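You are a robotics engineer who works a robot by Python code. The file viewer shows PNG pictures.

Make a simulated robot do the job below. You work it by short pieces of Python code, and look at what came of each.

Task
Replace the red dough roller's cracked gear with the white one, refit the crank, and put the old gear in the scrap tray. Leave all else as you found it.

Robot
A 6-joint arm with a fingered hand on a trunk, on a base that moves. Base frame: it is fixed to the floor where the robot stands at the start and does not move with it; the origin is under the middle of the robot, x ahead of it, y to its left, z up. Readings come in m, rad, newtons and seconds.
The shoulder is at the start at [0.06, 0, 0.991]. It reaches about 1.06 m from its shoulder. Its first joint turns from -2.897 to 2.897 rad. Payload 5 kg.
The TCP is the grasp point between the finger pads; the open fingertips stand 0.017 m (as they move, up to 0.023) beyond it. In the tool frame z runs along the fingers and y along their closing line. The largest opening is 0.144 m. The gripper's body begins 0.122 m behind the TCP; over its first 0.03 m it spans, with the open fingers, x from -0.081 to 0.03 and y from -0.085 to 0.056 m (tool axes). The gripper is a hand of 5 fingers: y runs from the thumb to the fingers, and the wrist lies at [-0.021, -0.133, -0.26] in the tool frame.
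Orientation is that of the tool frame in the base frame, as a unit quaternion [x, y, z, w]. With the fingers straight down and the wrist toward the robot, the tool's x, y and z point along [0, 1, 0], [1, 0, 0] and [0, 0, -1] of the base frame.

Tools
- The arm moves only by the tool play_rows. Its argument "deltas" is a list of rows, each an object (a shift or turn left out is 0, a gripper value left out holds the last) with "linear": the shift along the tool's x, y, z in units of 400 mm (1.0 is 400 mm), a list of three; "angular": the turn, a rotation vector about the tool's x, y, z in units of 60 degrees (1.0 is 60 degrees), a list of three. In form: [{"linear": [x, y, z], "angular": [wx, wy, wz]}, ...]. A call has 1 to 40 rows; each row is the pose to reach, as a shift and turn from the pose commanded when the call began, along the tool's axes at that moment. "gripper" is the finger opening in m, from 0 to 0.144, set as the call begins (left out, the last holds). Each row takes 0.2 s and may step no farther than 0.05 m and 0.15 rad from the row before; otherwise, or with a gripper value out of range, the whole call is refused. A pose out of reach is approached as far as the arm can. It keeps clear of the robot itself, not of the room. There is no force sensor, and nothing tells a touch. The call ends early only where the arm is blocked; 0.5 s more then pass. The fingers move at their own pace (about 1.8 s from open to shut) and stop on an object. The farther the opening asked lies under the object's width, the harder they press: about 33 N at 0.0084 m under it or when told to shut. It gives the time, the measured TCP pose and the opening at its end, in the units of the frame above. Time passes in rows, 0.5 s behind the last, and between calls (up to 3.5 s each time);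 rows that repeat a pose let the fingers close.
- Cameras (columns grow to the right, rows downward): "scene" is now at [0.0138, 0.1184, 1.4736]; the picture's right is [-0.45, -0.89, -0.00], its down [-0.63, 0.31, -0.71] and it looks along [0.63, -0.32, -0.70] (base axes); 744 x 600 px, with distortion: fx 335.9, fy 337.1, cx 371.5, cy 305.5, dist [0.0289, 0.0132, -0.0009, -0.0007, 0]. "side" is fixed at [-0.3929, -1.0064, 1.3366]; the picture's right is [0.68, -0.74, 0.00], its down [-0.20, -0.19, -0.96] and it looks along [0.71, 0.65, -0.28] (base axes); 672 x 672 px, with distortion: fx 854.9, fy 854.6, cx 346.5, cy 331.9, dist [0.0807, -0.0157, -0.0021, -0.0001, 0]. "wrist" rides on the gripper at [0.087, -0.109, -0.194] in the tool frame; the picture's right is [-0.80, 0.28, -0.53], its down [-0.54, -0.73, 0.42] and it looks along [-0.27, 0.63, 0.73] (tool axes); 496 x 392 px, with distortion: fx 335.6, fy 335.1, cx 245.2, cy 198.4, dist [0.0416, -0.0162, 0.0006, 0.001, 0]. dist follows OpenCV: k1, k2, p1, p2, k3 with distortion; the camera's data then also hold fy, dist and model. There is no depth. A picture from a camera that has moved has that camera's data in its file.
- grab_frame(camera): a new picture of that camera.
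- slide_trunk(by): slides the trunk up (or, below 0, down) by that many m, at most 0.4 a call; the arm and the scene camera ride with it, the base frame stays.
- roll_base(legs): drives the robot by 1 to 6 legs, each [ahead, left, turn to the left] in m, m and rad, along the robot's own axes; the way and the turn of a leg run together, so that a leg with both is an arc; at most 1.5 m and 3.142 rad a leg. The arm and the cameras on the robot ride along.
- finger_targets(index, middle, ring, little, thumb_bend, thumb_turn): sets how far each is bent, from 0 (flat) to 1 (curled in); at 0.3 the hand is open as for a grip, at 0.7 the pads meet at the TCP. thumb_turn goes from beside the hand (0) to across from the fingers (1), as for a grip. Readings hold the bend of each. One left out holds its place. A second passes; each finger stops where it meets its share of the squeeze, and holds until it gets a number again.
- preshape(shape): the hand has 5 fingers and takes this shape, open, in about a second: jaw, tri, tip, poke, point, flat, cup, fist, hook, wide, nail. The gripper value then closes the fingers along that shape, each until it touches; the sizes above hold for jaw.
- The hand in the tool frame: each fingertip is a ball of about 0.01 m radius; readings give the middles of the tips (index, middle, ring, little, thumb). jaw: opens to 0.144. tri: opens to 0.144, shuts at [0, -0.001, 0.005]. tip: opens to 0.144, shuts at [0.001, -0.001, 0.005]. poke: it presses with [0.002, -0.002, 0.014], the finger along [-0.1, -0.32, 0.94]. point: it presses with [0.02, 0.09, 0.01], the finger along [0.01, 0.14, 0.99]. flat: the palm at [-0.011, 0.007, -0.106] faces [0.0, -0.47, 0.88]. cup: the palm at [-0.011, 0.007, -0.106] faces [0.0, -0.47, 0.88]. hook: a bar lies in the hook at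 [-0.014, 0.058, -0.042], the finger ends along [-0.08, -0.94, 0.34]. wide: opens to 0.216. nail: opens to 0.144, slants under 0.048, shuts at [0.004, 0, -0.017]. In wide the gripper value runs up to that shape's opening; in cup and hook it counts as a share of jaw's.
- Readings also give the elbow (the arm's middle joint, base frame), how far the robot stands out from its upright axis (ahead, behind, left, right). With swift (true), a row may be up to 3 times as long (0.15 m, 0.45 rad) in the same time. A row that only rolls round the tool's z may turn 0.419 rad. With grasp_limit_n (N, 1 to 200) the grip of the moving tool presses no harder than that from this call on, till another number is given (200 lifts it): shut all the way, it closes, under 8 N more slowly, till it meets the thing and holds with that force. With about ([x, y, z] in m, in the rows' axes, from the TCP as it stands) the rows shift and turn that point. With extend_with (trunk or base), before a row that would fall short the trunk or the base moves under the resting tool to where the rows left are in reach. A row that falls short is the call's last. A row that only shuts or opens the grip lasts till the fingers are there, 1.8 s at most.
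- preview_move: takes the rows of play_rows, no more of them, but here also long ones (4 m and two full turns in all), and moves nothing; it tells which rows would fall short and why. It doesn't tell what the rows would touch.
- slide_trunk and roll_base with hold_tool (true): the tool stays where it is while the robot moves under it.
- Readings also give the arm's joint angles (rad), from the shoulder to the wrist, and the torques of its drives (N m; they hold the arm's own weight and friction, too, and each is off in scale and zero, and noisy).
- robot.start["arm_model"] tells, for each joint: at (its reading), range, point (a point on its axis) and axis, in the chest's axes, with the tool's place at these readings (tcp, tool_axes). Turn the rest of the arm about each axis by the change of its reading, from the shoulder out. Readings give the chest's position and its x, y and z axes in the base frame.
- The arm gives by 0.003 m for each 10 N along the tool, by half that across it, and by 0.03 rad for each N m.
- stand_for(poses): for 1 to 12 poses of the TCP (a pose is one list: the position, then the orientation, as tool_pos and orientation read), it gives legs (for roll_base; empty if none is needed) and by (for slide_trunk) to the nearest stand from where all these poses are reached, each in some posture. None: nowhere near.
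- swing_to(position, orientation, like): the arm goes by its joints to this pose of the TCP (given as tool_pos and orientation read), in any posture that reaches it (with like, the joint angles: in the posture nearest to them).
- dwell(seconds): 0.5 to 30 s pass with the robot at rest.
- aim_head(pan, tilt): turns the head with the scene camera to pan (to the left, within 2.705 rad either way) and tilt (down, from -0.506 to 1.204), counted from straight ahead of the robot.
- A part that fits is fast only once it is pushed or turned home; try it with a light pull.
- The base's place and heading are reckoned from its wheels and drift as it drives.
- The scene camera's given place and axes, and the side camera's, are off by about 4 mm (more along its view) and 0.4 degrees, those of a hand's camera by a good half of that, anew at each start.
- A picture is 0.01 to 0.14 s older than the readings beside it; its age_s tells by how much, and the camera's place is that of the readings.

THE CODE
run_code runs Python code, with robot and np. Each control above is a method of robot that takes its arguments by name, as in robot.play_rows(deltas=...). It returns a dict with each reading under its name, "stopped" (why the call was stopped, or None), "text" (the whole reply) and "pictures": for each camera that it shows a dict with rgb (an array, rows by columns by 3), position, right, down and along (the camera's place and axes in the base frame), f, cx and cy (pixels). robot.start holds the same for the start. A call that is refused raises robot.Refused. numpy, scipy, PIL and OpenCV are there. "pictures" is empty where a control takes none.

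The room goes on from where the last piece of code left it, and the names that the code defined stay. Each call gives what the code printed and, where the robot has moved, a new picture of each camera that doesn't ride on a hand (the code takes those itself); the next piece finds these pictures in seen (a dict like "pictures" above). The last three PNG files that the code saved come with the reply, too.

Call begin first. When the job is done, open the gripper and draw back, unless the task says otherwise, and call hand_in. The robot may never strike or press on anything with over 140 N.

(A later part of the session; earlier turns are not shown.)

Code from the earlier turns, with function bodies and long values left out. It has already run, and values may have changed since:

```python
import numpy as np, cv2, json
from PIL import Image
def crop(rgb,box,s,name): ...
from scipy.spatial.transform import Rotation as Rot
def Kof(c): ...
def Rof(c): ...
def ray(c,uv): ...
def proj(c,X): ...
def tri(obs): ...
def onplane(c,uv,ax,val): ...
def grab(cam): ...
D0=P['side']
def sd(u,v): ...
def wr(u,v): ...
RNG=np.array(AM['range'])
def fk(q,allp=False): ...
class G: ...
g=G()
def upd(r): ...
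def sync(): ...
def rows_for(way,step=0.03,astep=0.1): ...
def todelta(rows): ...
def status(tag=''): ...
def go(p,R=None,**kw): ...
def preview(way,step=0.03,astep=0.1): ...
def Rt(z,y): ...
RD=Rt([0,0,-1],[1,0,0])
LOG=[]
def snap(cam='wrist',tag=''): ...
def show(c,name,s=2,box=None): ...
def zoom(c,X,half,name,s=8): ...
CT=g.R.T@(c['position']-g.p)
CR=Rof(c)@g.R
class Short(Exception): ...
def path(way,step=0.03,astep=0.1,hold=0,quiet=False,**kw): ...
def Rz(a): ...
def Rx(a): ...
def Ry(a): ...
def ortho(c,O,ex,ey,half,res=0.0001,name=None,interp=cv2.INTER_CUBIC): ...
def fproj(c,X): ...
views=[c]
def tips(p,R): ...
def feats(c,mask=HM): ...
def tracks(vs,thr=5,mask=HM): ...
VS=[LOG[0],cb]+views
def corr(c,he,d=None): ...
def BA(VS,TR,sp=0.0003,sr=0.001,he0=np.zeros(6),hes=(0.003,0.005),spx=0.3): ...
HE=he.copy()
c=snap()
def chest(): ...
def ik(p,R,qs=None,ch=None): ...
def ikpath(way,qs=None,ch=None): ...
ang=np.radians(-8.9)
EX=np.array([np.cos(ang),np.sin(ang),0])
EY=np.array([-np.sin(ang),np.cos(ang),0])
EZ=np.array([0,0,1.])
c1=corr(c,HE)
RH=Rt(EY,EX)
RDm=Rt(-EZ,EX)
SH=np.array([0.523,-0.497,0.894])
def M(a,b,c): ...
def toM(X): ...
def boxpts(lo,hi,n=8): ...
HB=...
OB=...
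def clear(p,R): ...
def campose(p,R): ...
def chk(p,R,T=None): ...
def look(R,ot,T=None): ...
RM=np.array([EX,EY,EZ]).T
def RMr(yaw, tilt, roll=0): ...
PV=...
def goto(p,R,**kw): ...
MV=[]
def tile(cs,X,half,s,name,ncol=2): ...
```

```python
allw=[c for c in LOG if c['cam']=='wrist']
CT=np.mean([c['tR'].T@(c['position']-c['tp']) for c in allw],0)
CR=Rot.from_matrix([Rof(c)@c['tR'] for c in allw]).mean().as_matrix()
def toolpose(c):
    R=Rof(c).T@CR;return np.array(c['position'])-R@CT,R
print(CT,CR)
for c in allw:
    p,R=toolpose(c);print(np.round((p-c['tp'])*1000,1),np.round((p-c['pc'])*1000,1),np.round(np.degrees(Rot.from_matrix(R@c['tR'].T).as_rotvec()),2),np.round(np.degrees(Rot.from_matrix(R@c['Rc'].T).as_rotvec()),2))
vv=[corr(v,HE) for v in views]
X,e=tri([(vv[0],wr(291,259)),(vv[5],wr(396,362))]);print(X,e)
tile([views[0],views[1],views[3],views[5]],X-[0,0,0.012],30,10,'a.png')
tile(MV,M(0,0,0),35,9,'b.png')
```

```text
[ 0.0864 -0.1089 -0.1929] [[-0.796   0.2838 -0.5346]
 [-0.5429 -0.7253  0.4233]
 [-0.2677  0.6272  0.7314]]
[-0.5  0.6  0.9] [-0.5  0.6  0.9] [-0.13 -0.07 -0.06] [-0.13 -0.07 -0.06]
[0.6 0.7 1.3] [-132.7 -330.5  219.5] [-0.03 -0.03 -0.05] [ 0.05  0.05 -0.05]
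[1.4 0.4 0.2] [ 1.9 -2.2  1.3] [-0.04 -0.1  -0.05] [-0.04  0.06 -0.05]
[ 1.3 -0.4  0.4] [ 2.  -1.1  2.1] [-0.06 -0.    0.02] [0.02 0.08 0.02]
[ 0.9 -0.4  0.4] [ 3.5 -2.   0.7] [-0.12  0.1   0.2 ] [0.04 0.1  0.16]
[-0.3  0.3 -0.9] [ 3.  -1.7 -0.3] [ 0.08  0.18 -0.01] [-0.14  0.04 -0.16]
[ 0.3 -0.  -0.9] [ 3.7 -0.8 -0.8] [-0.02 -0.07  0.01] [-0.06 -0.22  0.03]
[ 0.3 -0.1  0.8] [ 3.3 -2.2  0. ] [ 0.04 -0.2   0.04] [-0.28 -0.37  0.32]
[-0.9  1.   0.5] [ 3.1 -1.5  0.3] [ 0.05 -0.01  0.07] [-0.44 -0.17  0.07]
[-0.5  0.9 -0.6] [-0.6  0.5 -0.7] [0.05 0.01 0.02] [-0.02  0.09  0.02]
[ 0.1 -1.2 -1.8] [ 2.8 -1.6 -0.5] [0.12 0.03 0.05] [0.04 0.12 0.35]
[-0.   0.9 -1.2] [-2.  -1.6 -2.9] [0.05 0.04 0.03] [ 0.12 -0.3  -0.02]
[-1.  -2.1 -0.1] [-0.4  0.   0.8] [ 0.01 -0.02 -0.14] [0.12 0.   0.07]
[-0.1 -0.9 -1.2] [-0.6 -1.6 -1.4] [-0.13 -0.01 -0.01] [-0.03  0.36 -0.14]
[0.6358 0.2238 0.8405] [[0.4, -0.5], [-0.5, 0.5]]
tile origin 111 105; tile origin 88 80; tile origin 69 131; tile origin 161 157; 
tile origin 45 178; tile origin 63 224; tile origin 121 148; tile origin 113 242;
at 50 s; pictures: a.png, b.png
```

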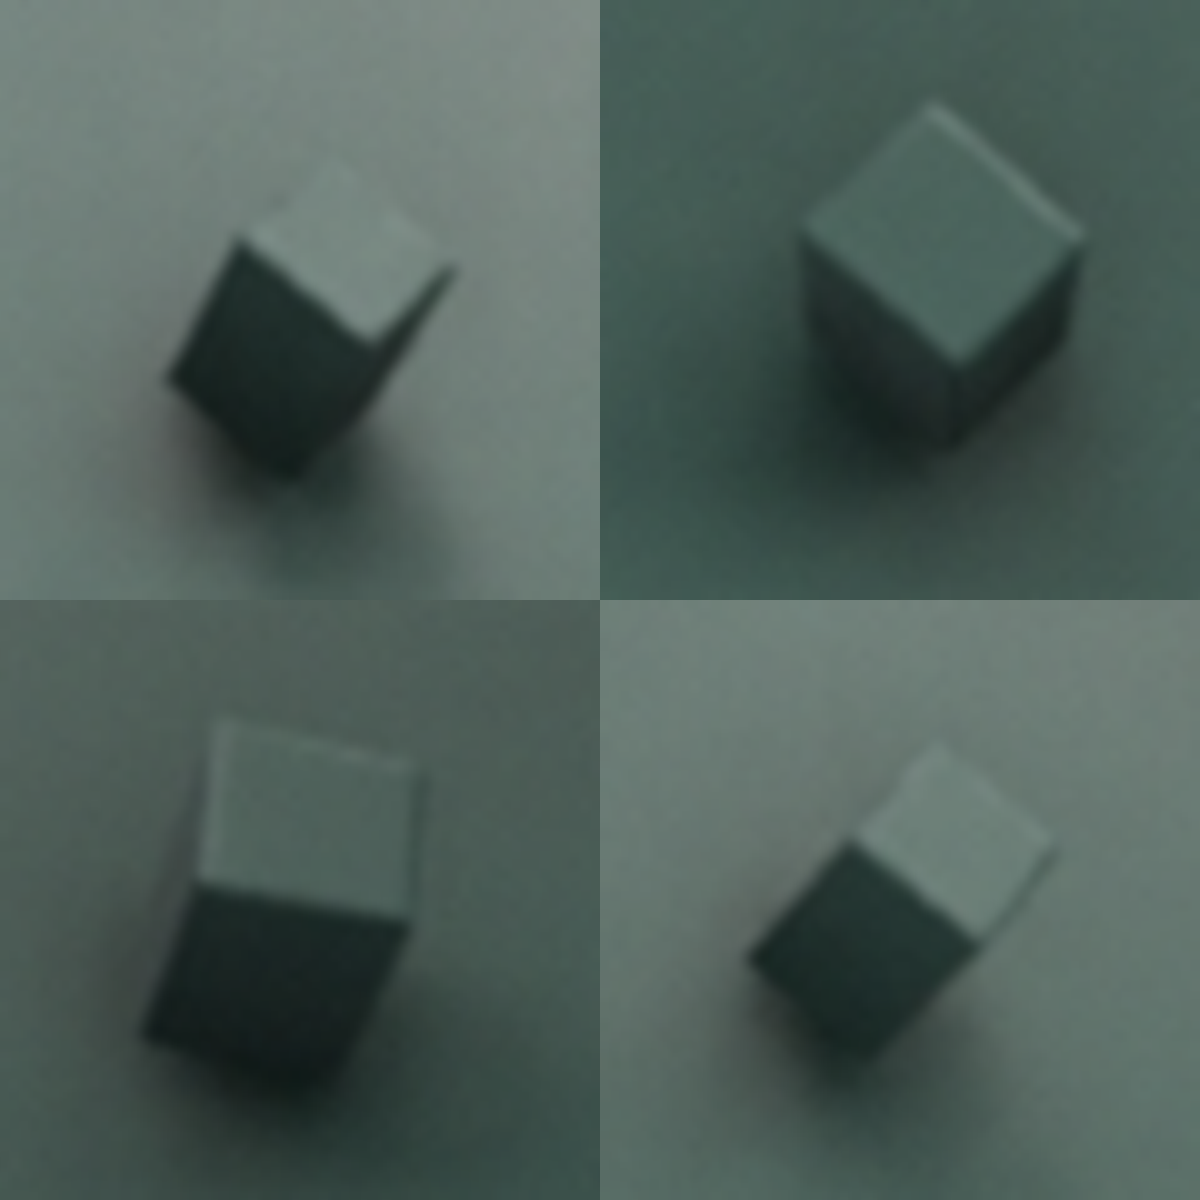

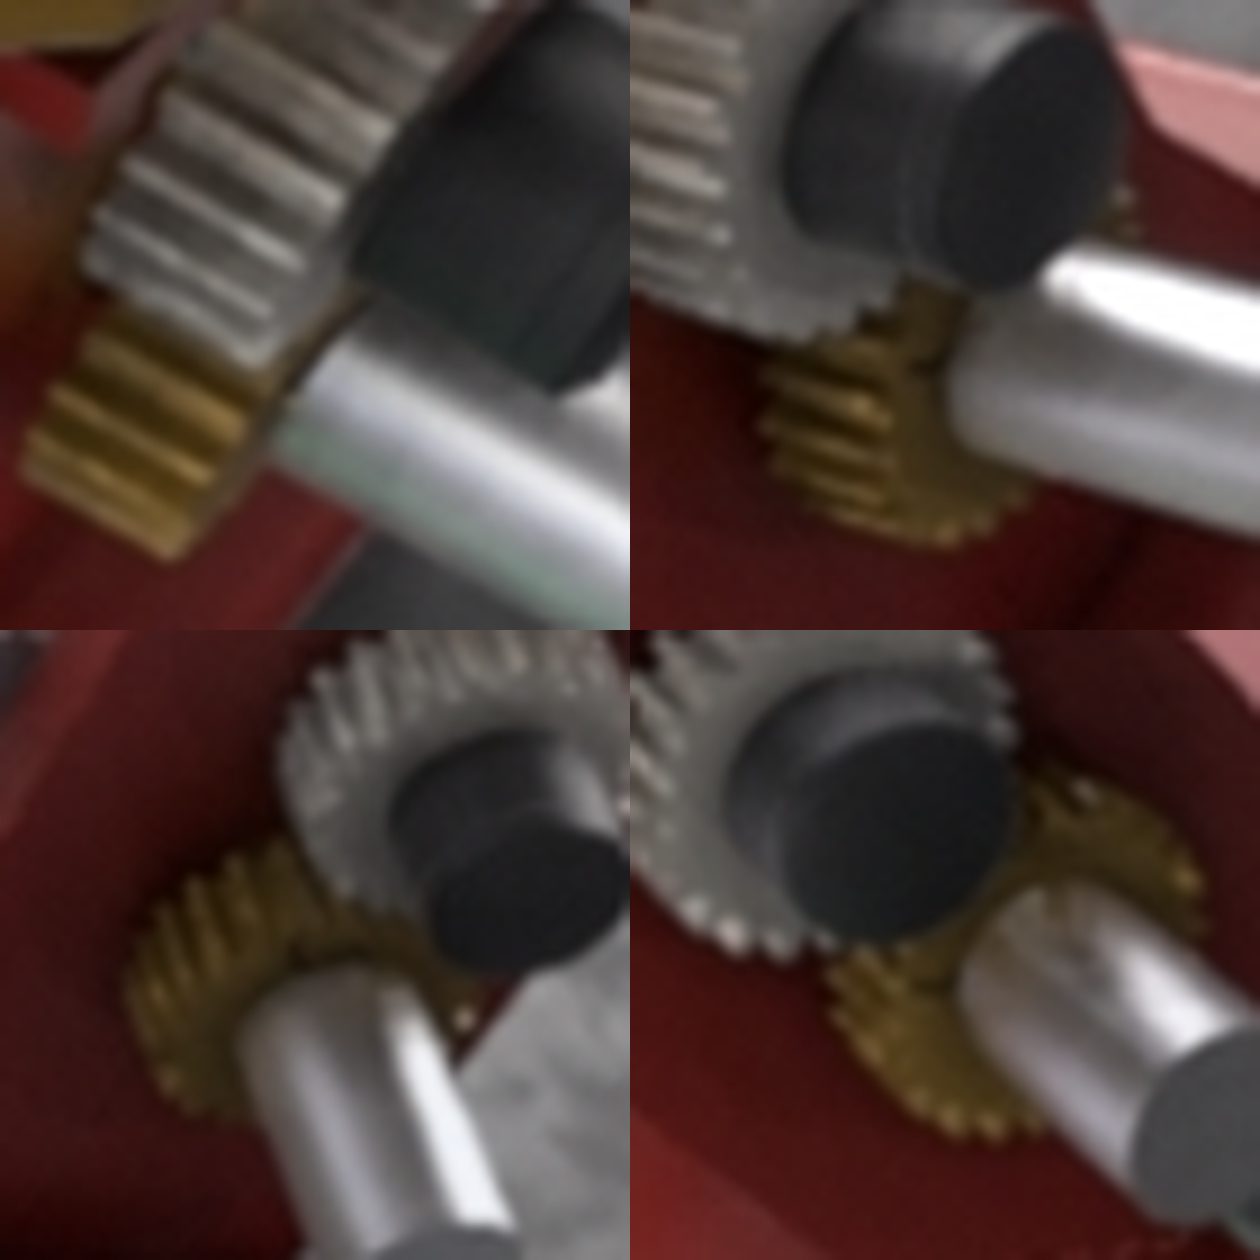

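```python
def tp(o,s,u,v,T): return (o[0]+(u%T+0.5)/s-0.5,o[1]+(v%T+0.5)/s-0.5)
O=[(111,105),(88,80),(69,131),(161,157)];V4=[vv[0],vv[1],vv[3],vv[5]]
for n,pts in dict(left=[(242,237),(803,230),(200,880),(855,838)],front=[(372,345),(958,363),(412,918),(978,943)],right=[(455,265),(1085,238),(425,768),(1057,848)],baseL=[(168,378),None,(143,1037),(750,960)],baseF=[(293,483),(952,447),None,(865,1068)]).items():
    print(n,tri([(V4[i],tp(O[i],10,*p,600)) for i,p in enumerate(pts) if p]))
O=[(37,158),(51,190),(83,128),(86,212)];M4=[corr(c,HE) for c in MV]
for n,pts in dict(hubend=[None,(1019,330),(343,1009),(1012,980)],capend=[None,(871,205),(388,840),(862,852)],baseBR=[None,(1087,203),(390,1058),(1245,850)],footF=[None,(752,610),None,(903,1163)],footB=[None,(990,235),None,(1160,865)]).items():
    X,e=tri([(M4[i],tp(O[i],4,*p,640)) for i,p in enumerate(pts) if p]);print(n,X,toM(X),e)
```

```text
left (array([0.635 , 0.2325, 0.8331]), [[0.2, 0.0], [0.0, 0.3], [0.3, -0.3], [-0.5, -0.1]])
front (array([0.6333, 0.2174, 0.8328]), [[-0.0, -0.1], [0.1, 0.4], [-0.2, -0.1], [-0.0, -0.0]])
right (array([0.6479, 0.2154, 0.8329]), [[0.4, 0.0], [-0.0, 0.7], [-0.3, -0.4], [-0.4, -0.2]])
baseL (array([0.6336, 0.2324, 0.8099]), [[0.1, 0.0], [0.5, -0.0], [-0.4, -0.2]])
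baseF (array([0.6335, 0.2172, 0.8067]), [[-0.1, 0.1], [0.3, 0.9], [-0.2, -0.9]])
hubend [ 0.5211 -0.5378  0.8834] [ 0.0044 -0.0406 -0.0106] [[1.0, 0.0], [-0.6, -0.1], [-0.3, -0.7]]
capend [ 0.5233 -0.516   0.9244] [ 0.0032 -0.0187  0.0304] [[0.2, 0.0], [-0.1, 0.1], [-0.2, -0.2]]
baseBR [ 0.6011 -0.5135  0.8125] [ 0.0797 -0.0042 -0.0815] [[0.7, -0.1], [-0.6, 0.3], [-0.5, -0.7]]
footF [ 0.4776 -0.4677  0.8116] [-0.0493  0.0219 -0.0824] [[-0.0, -0.1], [-0.0, 0.1]]
footB [ 0.5868 -0.4875  0.8121] [ 0.0616  0.0193 -0.0819] [[-0.0, -0.1], [0.0, 0.1]]
at 50 s; pictures: none, as the robot has not moved
```

```python
go(M(0.0,-0.15,0.17),RMr(0,30)); go([0.45,-0.45,1.12],RMr(0,0))
MV.append(snap(tag='m'))
upd(robot.aim_head(pan=-0.15,tilt=0.6))
def grip(w,n=1,**kw):
    r=upd(robot.play_rows(deltas=[{'linear':[0,0,0],'angular':[0,0,0]}]*n,gripper=w,**kw));return r
HS={}
for sh in ['tri','tip','jaw']:
    upd(robot.preshape(shape=sh))
    for w_ in [0.07,0.042,0.019]:
        r=grip(w_,2); print(sh,w_,r['finger_gap'],r['bend'],r['fingertips'])
        HS[sh,w_]=(snap('side'),snap('scene'),snap('wrist'))
for k,nm,half,s in [(0,'a.png',110,2),(1,'b.png',75,3),(2,'c.png',110,2)]:
    tile([HS[sh,w_][k] for sh in ['tri','tip','jaw'] for w_ in [0.07,0.042,0.019]],g.p+([0,0,0.07] if k<2 else np.zeros(3)),half,s,nm,3)
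```

```text
t 51.4 p [ 0.4993 -0.6441  1.0638] err mm [-0.5  1.1 -0.2] rot deg [ 0.17 -0.11 -0.45] gap 0.1438 stopped None
 t 53.8 p [ 0.4528 -0.4501  1.1198] err mm [ 2.8 -0.1 -0.2] rot deg [-0.    0.   -0.34] gap 0.1438 stopped None
tri 0.07 0.0697 [0.51, 0.51, 0.95, 0.96, 0.5, 1.0] [[0.0117, 0.0452, 0.0057], [-0.0129, 0.0451, 0.0061], [-0.0354, -0.0099, -0.0788], [-0.0517, -0.0123, -0.0875], [0.0004, -0.0461, 0.0038]]
tri 0.042 0.0425 [0.58, 0.58, 0.95, 0.96, 0.58, 1.0] [[0.0116, 0.0311, 0.0063], [-0.012, 0.0308, 0.0064], [-0.0354, -0.01, -0.0783], [-0.0518, -0.012, -0.0878], [0.0009, -0.0332, 0.003]]
tri 0.019 0.0189 [0.65, 0.65, 0.95, 0.96, 0.65, 1.0] [[0.0125, 0.0192, 0.006], [-0.0115, 0.0187, 0.0053], [-0.0354, -0.01, -0.0783], [-0.0519, -0.0112, -0.0871], [-0.0004, -0.0206, 0.0041]]
tip 0.07 0.0678 [0.5, 0.93, 0.95, 0.96, 0.51, 1.0] [[0.0003, 0.0447, 0.0058], [-0.0124, -0.0063, -0.067], [-0.035, -0.0097, -0.0795], [-0.0517, -0.0116, -0.0877], [-0.0002, -0.0454, 0.0042]]
tip 0.042 0.0387 [0.58, 0.93, 0.95, 0.96, 0.6, 1.0] [[0.0005, 0.0304, 0.0062], [-0.0119, -0.0044, -0.0681], [-0.035, -0.0097, -0.0795], [-0.0517, -0.0116, -0.0877], [0.0003, -0.0321, 0.0034]]
tip 0.019 0.018 [0.64, 0.93, 0.95, 0.96, 0.65, 1.0] [[0.0005, 0.0192, 0.0053], [-0.012, -0.005, -0.0655], [-0.035, -0.0097, -0.0795], [-0.0516, -0.0121, -0.0874], [-0.0006, -0.0209, 0.0048]]
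jaw 0.07 0.069 [0.51, 0.51, 0.51, 0.5, 0.51, 1.0] [[0.0094, 0.0437, 0.0064], [-0.016, 0.0441, 0.0062], [-0.0401, 0.0459, -0.0003], [-0.0593, 0.0491, -0.0175], [-0.0001, -0.0453, 0.0043]]
jaw 0.042 0.043 [0.58, 0.59, 0.58, 0.58, 0.58, 1.0] [[0.0073, 0.0308, 0.0052], [-0.0157, 0.0306, 0.0057], [-0.0389, 0.0319, 0.0007], [-0.0606, 0.0346, -0.0171], [0.0002, -0.0315, 0.0041]]
jaw 0.019 0.0191 [0.65, 0.65, 0.64, 0.65, 0.65, 1.0] [[0.0083, 0.0202, 0.0063], [-0.0161, 0.0196, 0.005], [-0.0392, 0.0191, 0.0015], [-0.061, 0.023, -0.0167], [0.0005, -0.0205, 0.004]]
tile origin 375 104; tile origin 375 104; tile origin 375 104; tile origin 375 104; tile origin 375 104; tile origin 375 104; tile origin 375 104; tile origin 375 104; tile origin 375 104; 
tile origin 310 206; tile origin 310 206; tile origin 310 206; tile origin 310 206; tile origin 310 206; tile origin 310 206; tile origin 310 206; tile origin 310 206; tile origin 310 206; 
tile origin 130 163; tile origin 130 163; tile origin 130 163; tile origin 130 163; tile origin 130 163; tile origin 130 163; tile origin 130 163; tile origin 130 163; tile origin 130 163;
at 73 s; pictures: scene, side, a.png, b.png, c.png
```

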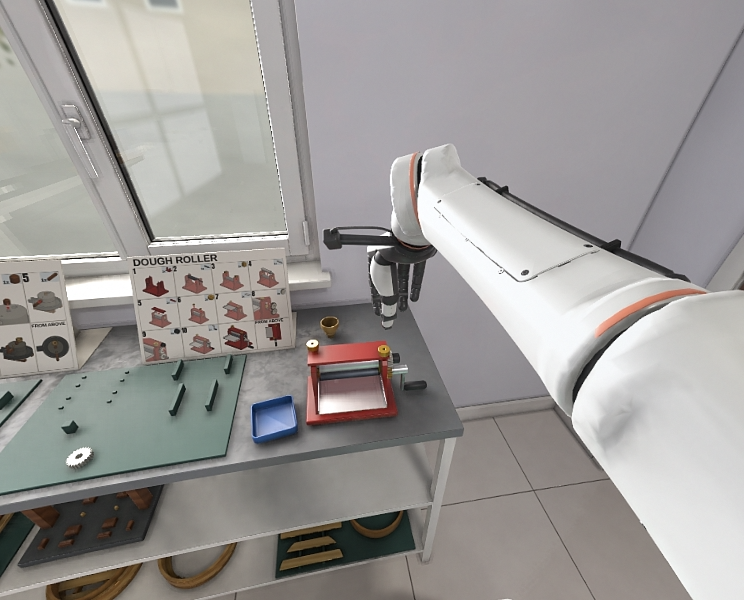

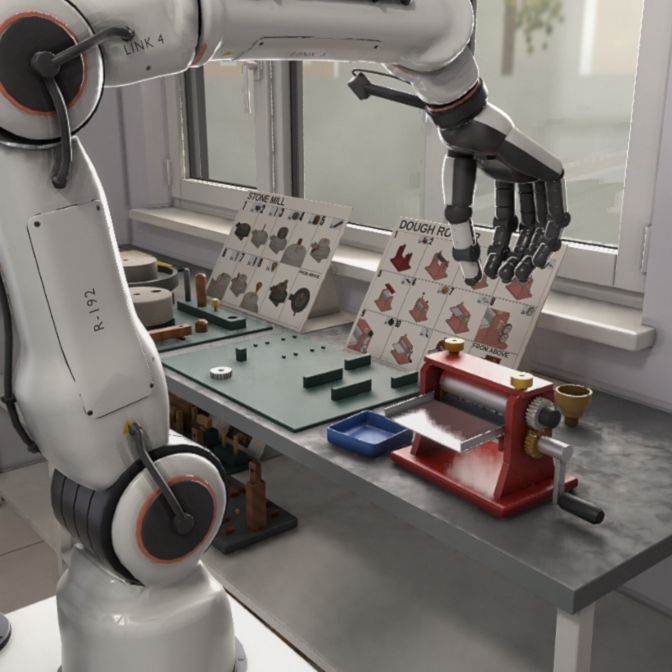

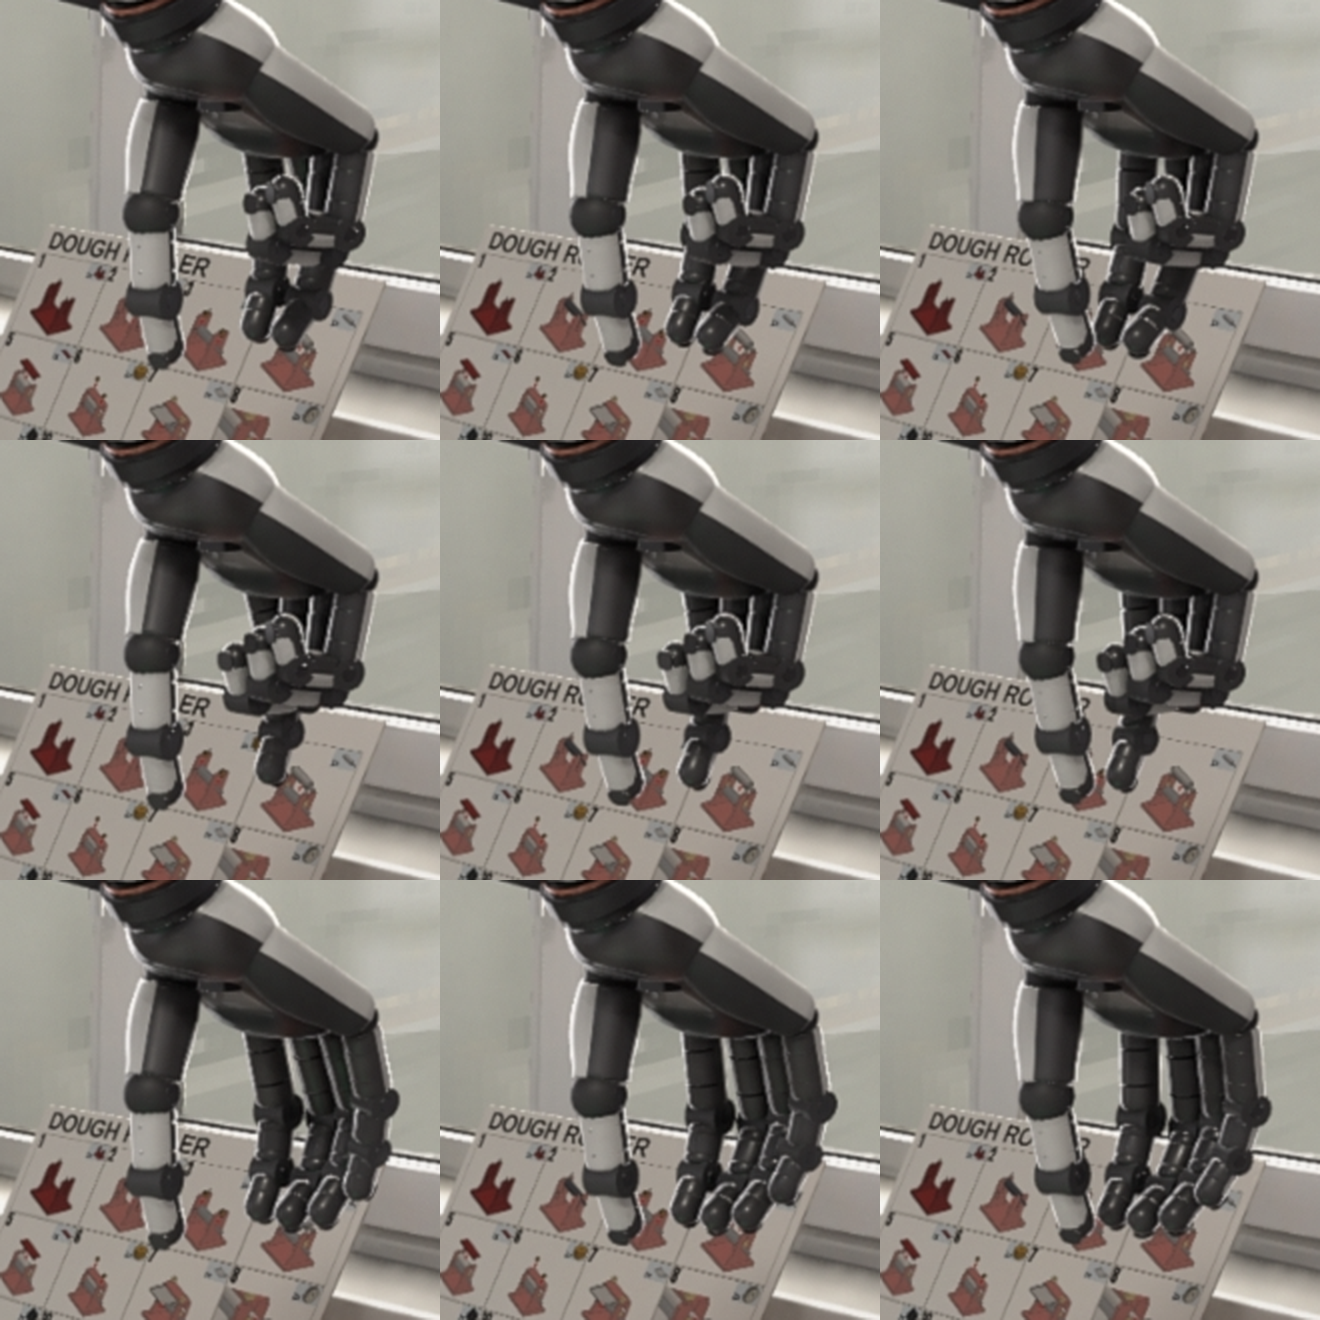

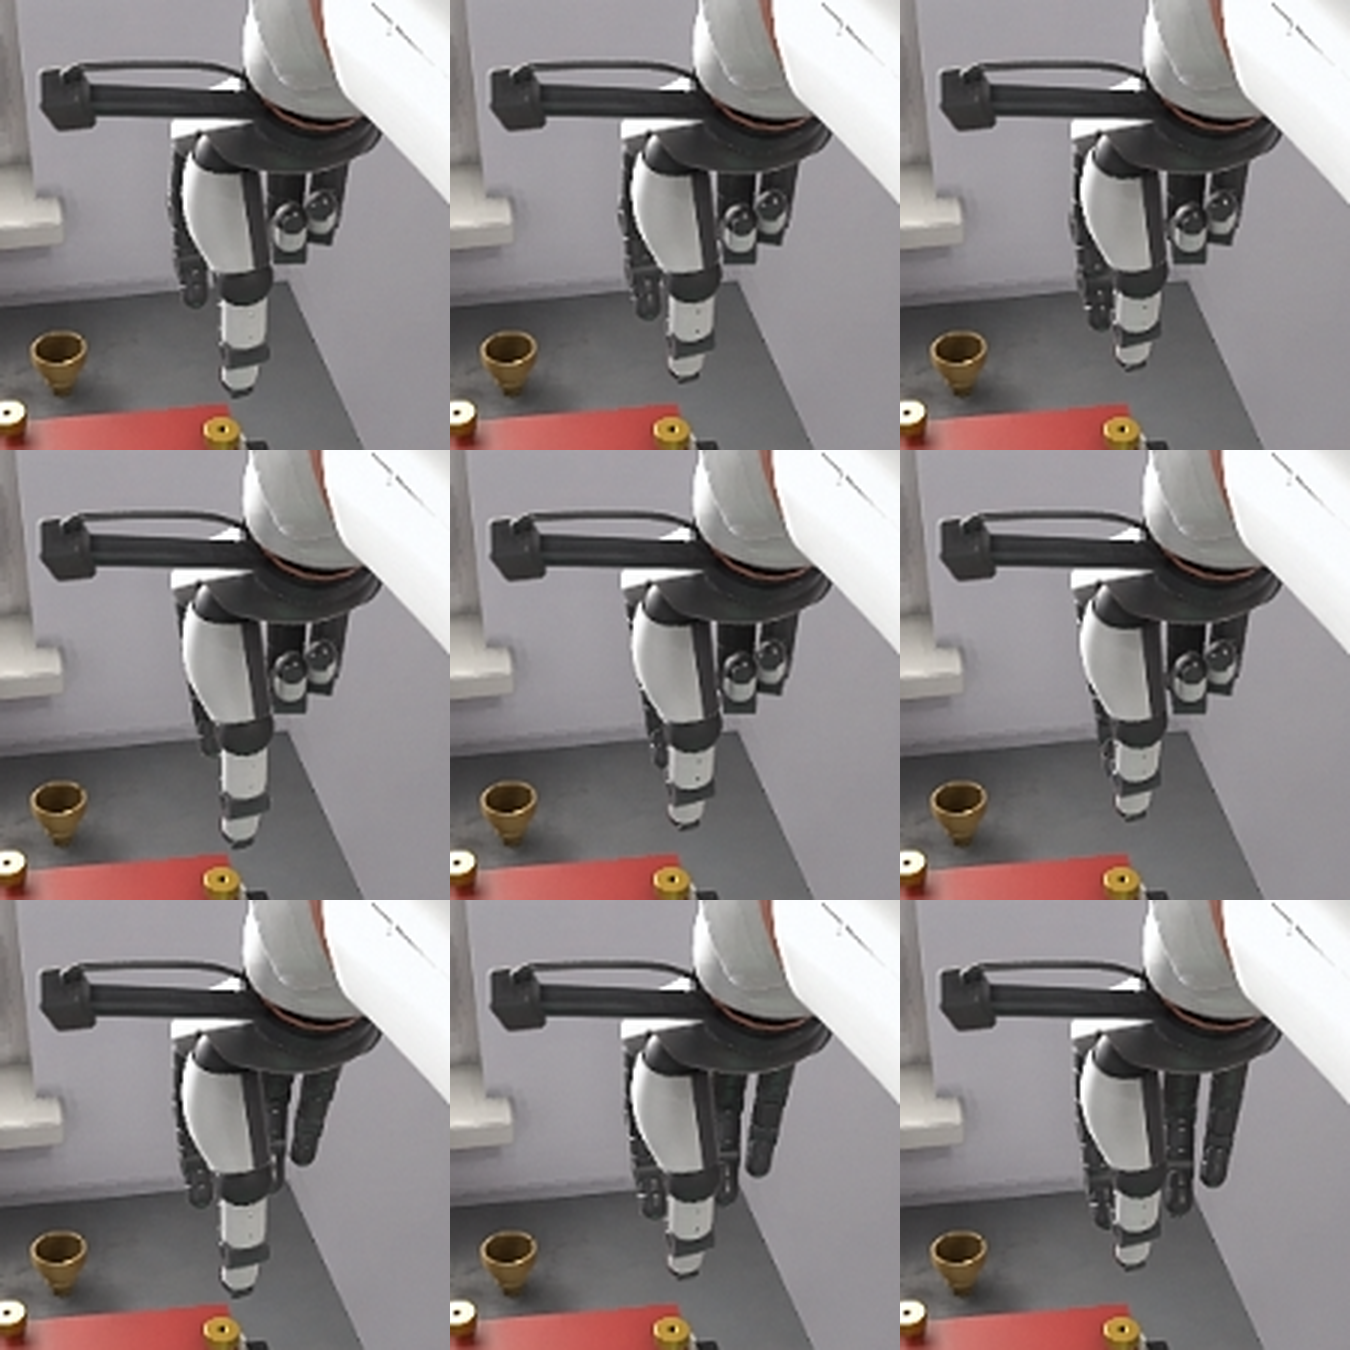

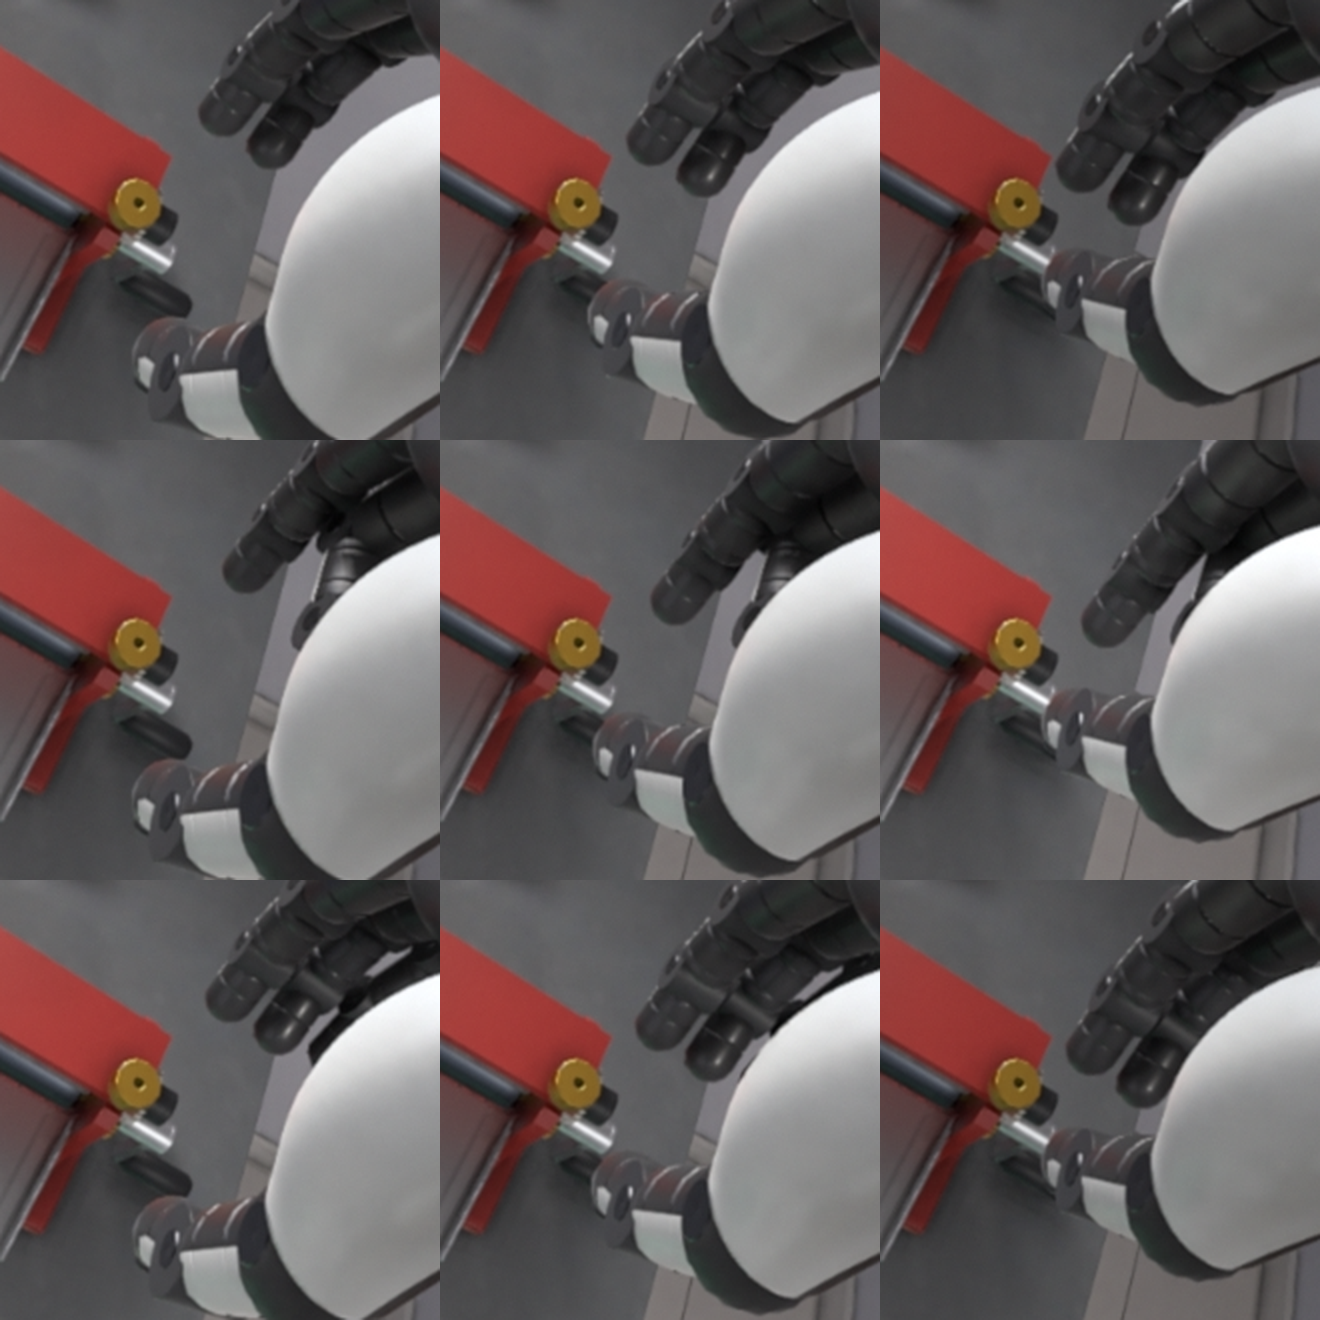

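```python
grip(0.144,2)
SH=np.array([0.5275,-0.4975,0.8845])
OB={'bench':([-0.14,-0.15,-0.13],[0.43,1.5,-0.080]),'mach':([-0.11,0.0,-0.09],[0.08,0.23,0.098]),'hub':([-0.022,-0.045,-0.075],[0.022,0.0,0.063]),'handle':([-0.012,-0.1,-0.08],[0.012,0,-0.055]),'board':([0.2,0.2,-0.09],[0.4,1.2,0.27]),'wall':([0.38,-1,-1],[1,2,2]),'funnel':([0.23,0.11,-0.09],[0.29,0.17,-0.02])}
BT=np.array([0.78,-0.15,0.9])
PV2=[(np.array([0.52,-0.30,1.10]),RMr(0,0)),(np.array([0.56,-0.22,1.08]),RMr(35,0,-15)),(np.array([0.60,-0.36,1.12]),RMr(10,35,0)),(np.array([0.55,-0.1,1.05]),RMr(-25,0,-15)),
 look(RMr(0,0,15),[0.11,0.0,0.05]),look(RMr(0,75),[0.03,0.0,0.16]),look(RMr(30,80),[0.02,0.04,0.17]),look(RMr(15,15,-25),[0.10,0.02,0.07]),look(RMr(35,25,20),[0.07,0.05,0.12])]
for p,R in PV2: chk(p,R)
ikpath(PV2);
```

```text
[ 0.52 -0.3   1.1 ] {'bench': 0.28, 'mach': 0.102, 'hub': 0.177, 'handle': 0.278, 'board': 0.135, 'wall': 0.315, 'funnel': 0.275} uv [279. 357.] cam rel [-0.147  0.28   0.408]
[ 0.56 -0.22  1.08] {'bench': 0.236, 'mach': 0.058, 'hub': 0.187, 'handle': 0.267, 'board': 0.079, 'wall': 0.259, 'funnel': 0.27} uv [304. 665.] cam rel [-0.187  0.261  0.354]
[ 0.6  -0.36  1.12] {'bench': 0.255, 'mach': 0.077, 'hub': 0.135, 'handle': 0.243, 'board': 0.054, 'wall': 0.198, 'funnel': 0.207} uv [358. 492.] cam rel [-0.05   0.089  0.443]
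[ 0.55 -0.1   1.05] {'bench': 0.206, 'mach': 0.092, 'hub': 0.3, 'handle': 0.362, 'board': 0.131, 'wall': 0.311, 'funnel': 0.307} uv [363. 324.] cam rel [-0.143  0.54   0.324]
[ 0.523 -0.608  0.933] {'bench': 0.086, 'mach': 0.076, 'hub': 0.031, 'handle': 0.084, 'board': 0.279, 'wall': 0.22, 'funnel': 0.224} uv [ 79. 214.] cam rel [-0.042 -0.024  0.263]
[ 0.502 -0.658  0.897] {'bench': 0.02, 'mach': 0.138, 'hub': 0.093, 'handle': 0.062, 'board': 0.352, 'wall': 0.277, 'funnel': 0.285} uv [134. 298.] cam rel [-0.109 -0.326  0.146]
[ 0.552 -0.671  0.894] {'bench': 0.006, 'mach': 0.109, 'hub': 0.099, 'handle': 0.073, 'board': 0.306, 'wall': 0.142, 'funnel': 0.236} uv [157. 271.] cam rel [ 0.044 -0.374  0.128]
[ 0.492 -0.613  0.912] {'bench': 0.046, 'mach': 0.069, 'hub': 0.031, 'handle': 0.065, 'board': 0.298, 'wall': 0.278, 'funnel': 0.253} uv [101. 211.] cam rel [-0.205 -0.118  0.174]
[ 0.574 -0.606  0.973] {'bench': 0.088, 'mach': 0.023, 'hub': 0.038, 'handle': 0.132, 'board': 0.222, 'wall': 0.11, 'funnel': 0.184} uv [135. 225.] cam rel [ 0.041 -0.133  0.323]
[ 0.52 -0.3   1.1 ] q [-0.44 -0.09  0.    1.72 -0.62  1.1   0.26] e 0.0000  min|q6| 1.08 elbow [-0.01 -0.42  1.35] wrist [ 0.39 -0.3   1.36]
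[ 0.56 -0.22  1.08] q [-0.37 -0.07  0.    1.86  0.25  0.57 -0.64] e 0.0000  min|q6| 0.57 elbow [-0.01 -0.42  1.35] wrist [ 0.39 -0.33  1.3 ]
[ 0.6  -0.36  1.12] q [ 0.07  0.14  0.    1.56  0.47  1.15 -0.64] e 0.0000  min|q6| 0.71 elbow [ 0.07 -0.44  1.34] wrist [ 0.47 -0.53  1.32]
[ 0.55 -0.1   1.05] q [-0.96  0.35  0.    1.42 -1.39  1.57  1.16] e 0.0000  min|q6| 0.75 elbow [ 0.09 -0.3   1.31] wrist [ 0.38 -0.01  1.27]
[ 0.523 -0.608  0.933] q [ 0.25  0.23  0.    1.7  -0.14  0.98 -0.57] e 0.0000  min|q6| 0.83 elbow [ 0.09 -0.47  1.33] wrist [ 0.46 -0.62  1.22]
[ 0.502 -0.658  0.897] q [ 0.78  0.78  0.    1.61  0.78  1.81 -1.54] e 0.0000  min|q6| 1.02 elbow [ 0.15 -0.64  1.22] wrist [ 0.33 -0.89  0.94]
[ 0.552 -0.671  0.894] q [ 0.64  1.55  0.    0.22  0.12  2.75 -1.59] e 0.0000  min|q6| 2.01 elbow [ 0.23 -0.67  0.96] wrist [ 0.52 -0.96  0.92]
[ 0.492 -0.613  0.912] q [ 0.63  0.12  0.    2.22  1.3   1.01 -2.18] e 0.0000  min|q6| 1.01 elbow [ 0.04 -0.48  1.34] wrist [ 0.27 -0.7   1.08]
[ 0.574 -0.606  0.973] q [ 0.34  0.86  0.    0.72 -0.23  2.13 -1.58] e 0.0000  min|q6| 1.04 elbow [ 0.24 -0.56  1.19] wrist [ 0.6  -0.75  1.23]
at 75 s; pictures: scene, side
```

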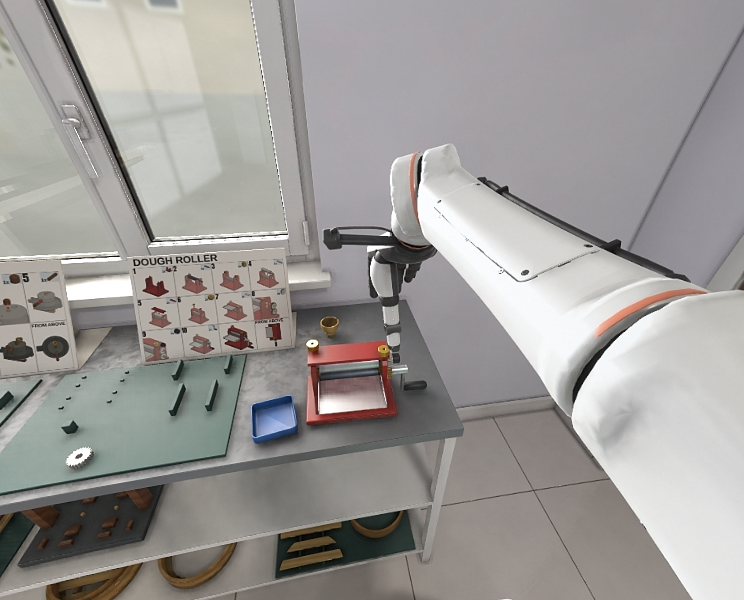

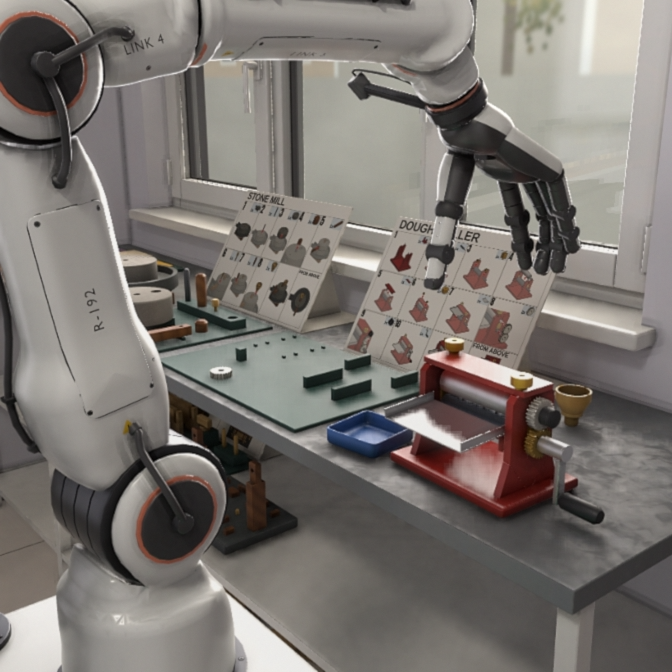

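```python
CV=[]
for i in [0,1,3,0,2]:
    go(*PV2[i],hold=1); CV.append(snap(tag='cal'))
go(M(0,-0.11,0.22),PV2[4][1])
seq=[PV2[4],(PV2[8][0]+[0,-0.01,0.01],PV2[8][1]),(M(0,-0.16,0.04),RMr(12,85)),(PV2[5][0]+[0,0,0.015],PV2[5][1]),PV2[7]]
for p,R in seq: chk(p,R)
for p,R in seq:
    go(p,R,hold=1); MV.append(snap(tag='m'))
tile(MV[5:],M(0,-0.03,-0.005),70,3,'a.png',3)
```

```text
t 76.9 p [ 0.522  -0.301   1.1004] err mm [ 2.  -1.   0.4] rot deg [ 0.01  0.16 -0.18] gap 0.1415 stopped None
 t 78.9 p [ 0.5633 -0.2207  1.08  ] err mm [ 3.3 -0.7  0. ] rot deg [-0.22  0.45 -0.24] gap 0.1415 stopped None
 t 81.8 p [ 0.5525 -0.1021  1.0503] err mm [ 2.5 -2.1  0.3] rot deg [ 0.13  0.08 -0.27] gap 0.1415 stopped None
 t 83.8 p [ 0.5222 -0.3029  1.1024] err mm [ 2.2 -2.9  2.4] rot deg [-0.17 -0.15 -0.11] gap 0.1415 stopped None
 t 86.5 p [ 0.6016 -0.3602  1.1215] err mm [ 1.6 -0.2  1.5] rot deg [ 0.15  0.14 -0.21] gap 0.1415 stopped None
 t 89.0 p [ 0.5093 -0.6081  1.1067] err mm [-1.2 -1.9  2.2] rot deg [ 0.19  0.23 -0.37] gap 0.1415 stopped None
[ 0.523 -0.608  0.933] {'bench': 0.086, 'mach': 0.076, 'hub': 0.031, 'handle': 0.084, 'board': 0.279, 'wall': 0.22, 'funnel': 0.224} uv [ 79. 214.] cam rel [-0.042 -0.024  0.263]
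[ 0.574 -0.616  0.983] {'bench': 0.098, 'mach': 0.032, 'hub': 0.049, 'handle': 0.142, 'board': 0.231, 'wall': 0.109, 'funnel': 0.194} uv [132. 220.] cam rel [ 0.043 -0.143  0.333]
[ 0.503 -0.656  0.924] {'bench': 0.037, 'mach': 0.121, 'hub': 0.09, 'handle': 0.049, 'board': 0.336, 'wall': 0.24, 'funnel': 0.271} uv [193. 294.] cam rel [-0.068 -0.363  0.143]
[ 0.502 -0.658  0.912] {'bench': 0.03, 'mach': 0.138, 'hub': 0.093, 'handle': 0.066, 'board': 0.352, 'wall': 0.277, 'funnel': 0.289} uv [145. 305.] cam rel [-0.109 -0.326  0.161]
[ 0.492 -0.613  0.912] {'bench': 0.046, 'mach': 0.069, 'hub': 0.031, 'handle': 0.065, 'board': 0.298, 'wall': 0.278, 'funnel': 0.253} uv [101. 211.] cam rel [-0.205 -0.118  0.174]
 t 90.7 p [ 0.5248 -0.6093  0.9358] err mm [ 1.5 -1.1  3. ] rot deg [ 0.12  0.32 -0.36] gap 0.1415 stopped None
 t 93.0 p [ 0.5747 -0.6189  0.9837] err mm [ 0.5 -2.5  1.1] rot deg [-0.17  0.13 -0.36] gap 0.1415 stopped None
 t 96.6 p [ 0.5026 -0.6564  0.9235] err mm [-0.1 -0.8 -1. ] rot deg [ 0.18  0.01 -0.35] gap 0.1415 stopped None
 t 97.7 p [ 0.5029 -0.6604  0.9114] err mm [ 0.5 -2.5 -0.5] rot deg [ 0.08  0.13 -0.2 ] gap 0.1415 stopped None
 t 101.3 p [ 0.4926 -0.6124  0.9125] err mm [0.8 0.4 0.8] rot deg [ 0.06  0.16 -0.29] gap 0.1415 stopped None
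tile origin 44 172; tile origin 73 177; tile origin 137 229; tile origin 91 237; tile origin 63 168;
at 101 s; pictures: scene, side, a.png
```

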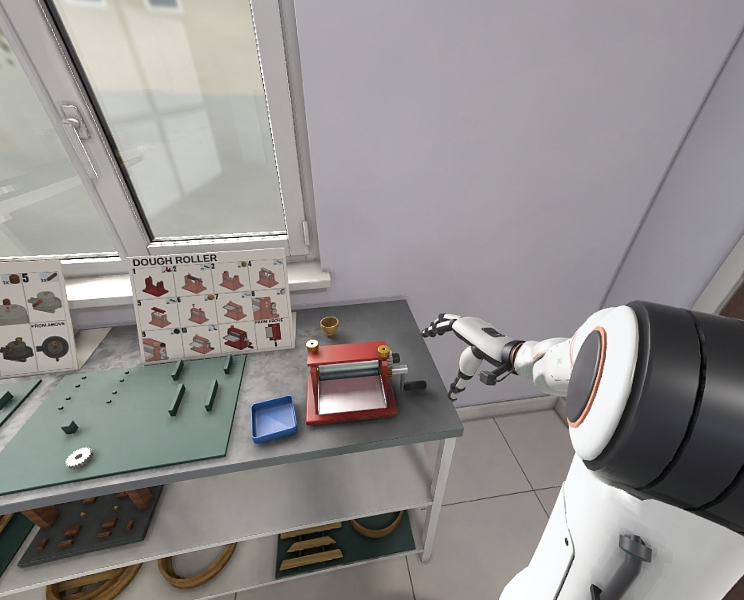

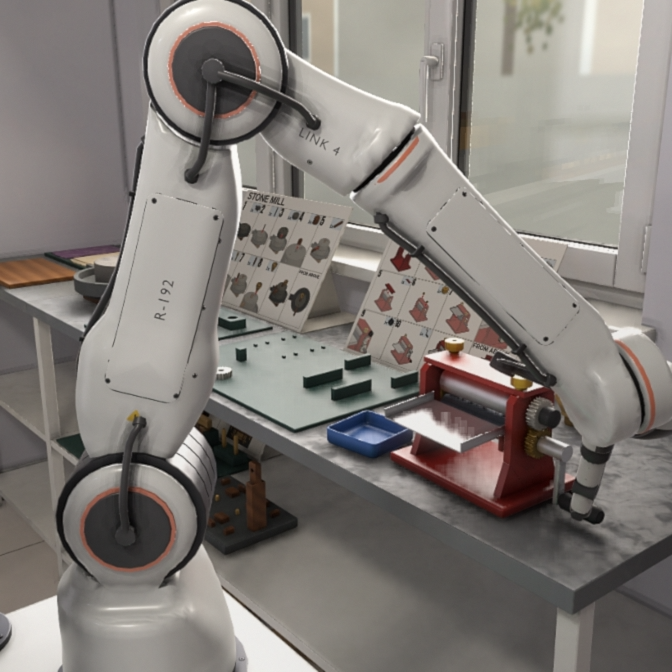

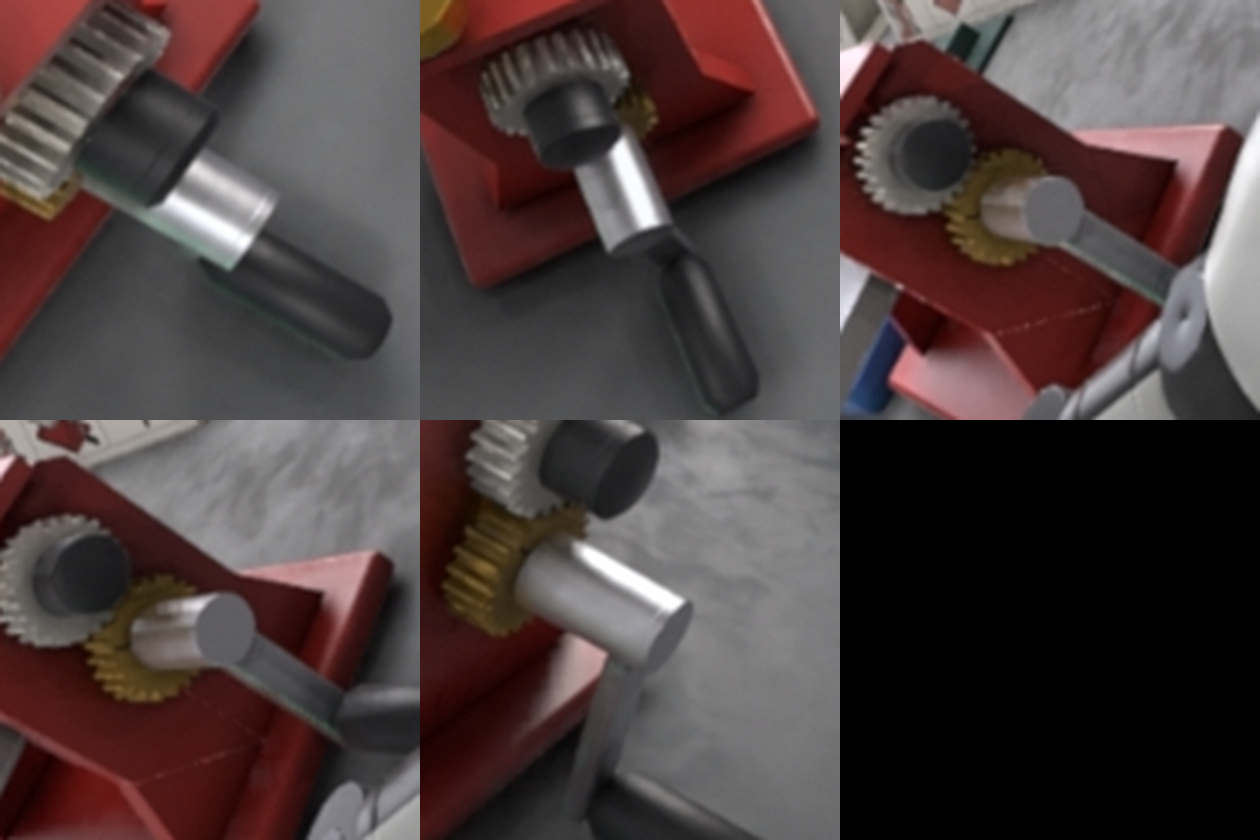

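```python
VS2=CV+MV
TR2=tracks([corr(v,HE) for v in VS2],thr=2.5); print(len(TR2),np.bincount([len(t) for _,t in TR2]))
TR1=tracks([corr(v,HE) for v in VS],thr=2.5)
n1=len(VS)
TRa=TR1+[(X,[(i+n1,uv) for i,uv in t]) for X,t in TR2]
he,D,X=BA(VS+VS2,TRa,0.0004,0.0012,spx=0.25)
print(np.round(np.hstack([D[:,:3]*1000,np.degrees(D[:,3:])]),2))
print(np.bincount([i for _,t in TRa for i,_ in t]))
```

```text
878 [  0   0 537 160  67  40  26  23   7   6   8   3   1]
code12:29: MatrixRankWarning: Matrix is exactly singular
  dx=-spl.spsolve(H+lam*sp_.diags(H.diagonal()),gr);r2=f(x+dx)
Traceback (most recent call last):
  File "code12", line 29, in BA
    dx=-spl.spsolve(H+lam*sp_.diags(H.diagonal()),gr);r2=f(x+dx)
                                                         ~^^^^^^
  File "code12", line 14, in f
    if m.any(): res[m]=fproj(corr(VS[i],he,D[i]),X[ok[m]])-ouv[m]
                       ~~~~~^^^^^^^^^^^^^^^^^^^^^^^^^^^^^^
  File "code9", line 14, in fproj
    X=np.atleast_2d(X);Xc=(X-np.array(c['position']))@Rof(c).T
                                                      ~~~^^^
  File "code2", line 7, in Rof
    u,_,vt=np.linalg.svd(R); return u@vt
           ~~~~~~~~~~~~~^^^
numpy.linalg.LinAlgError: SVD did not converge
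at 101 s; pictures: none, as the robot has not moved
```

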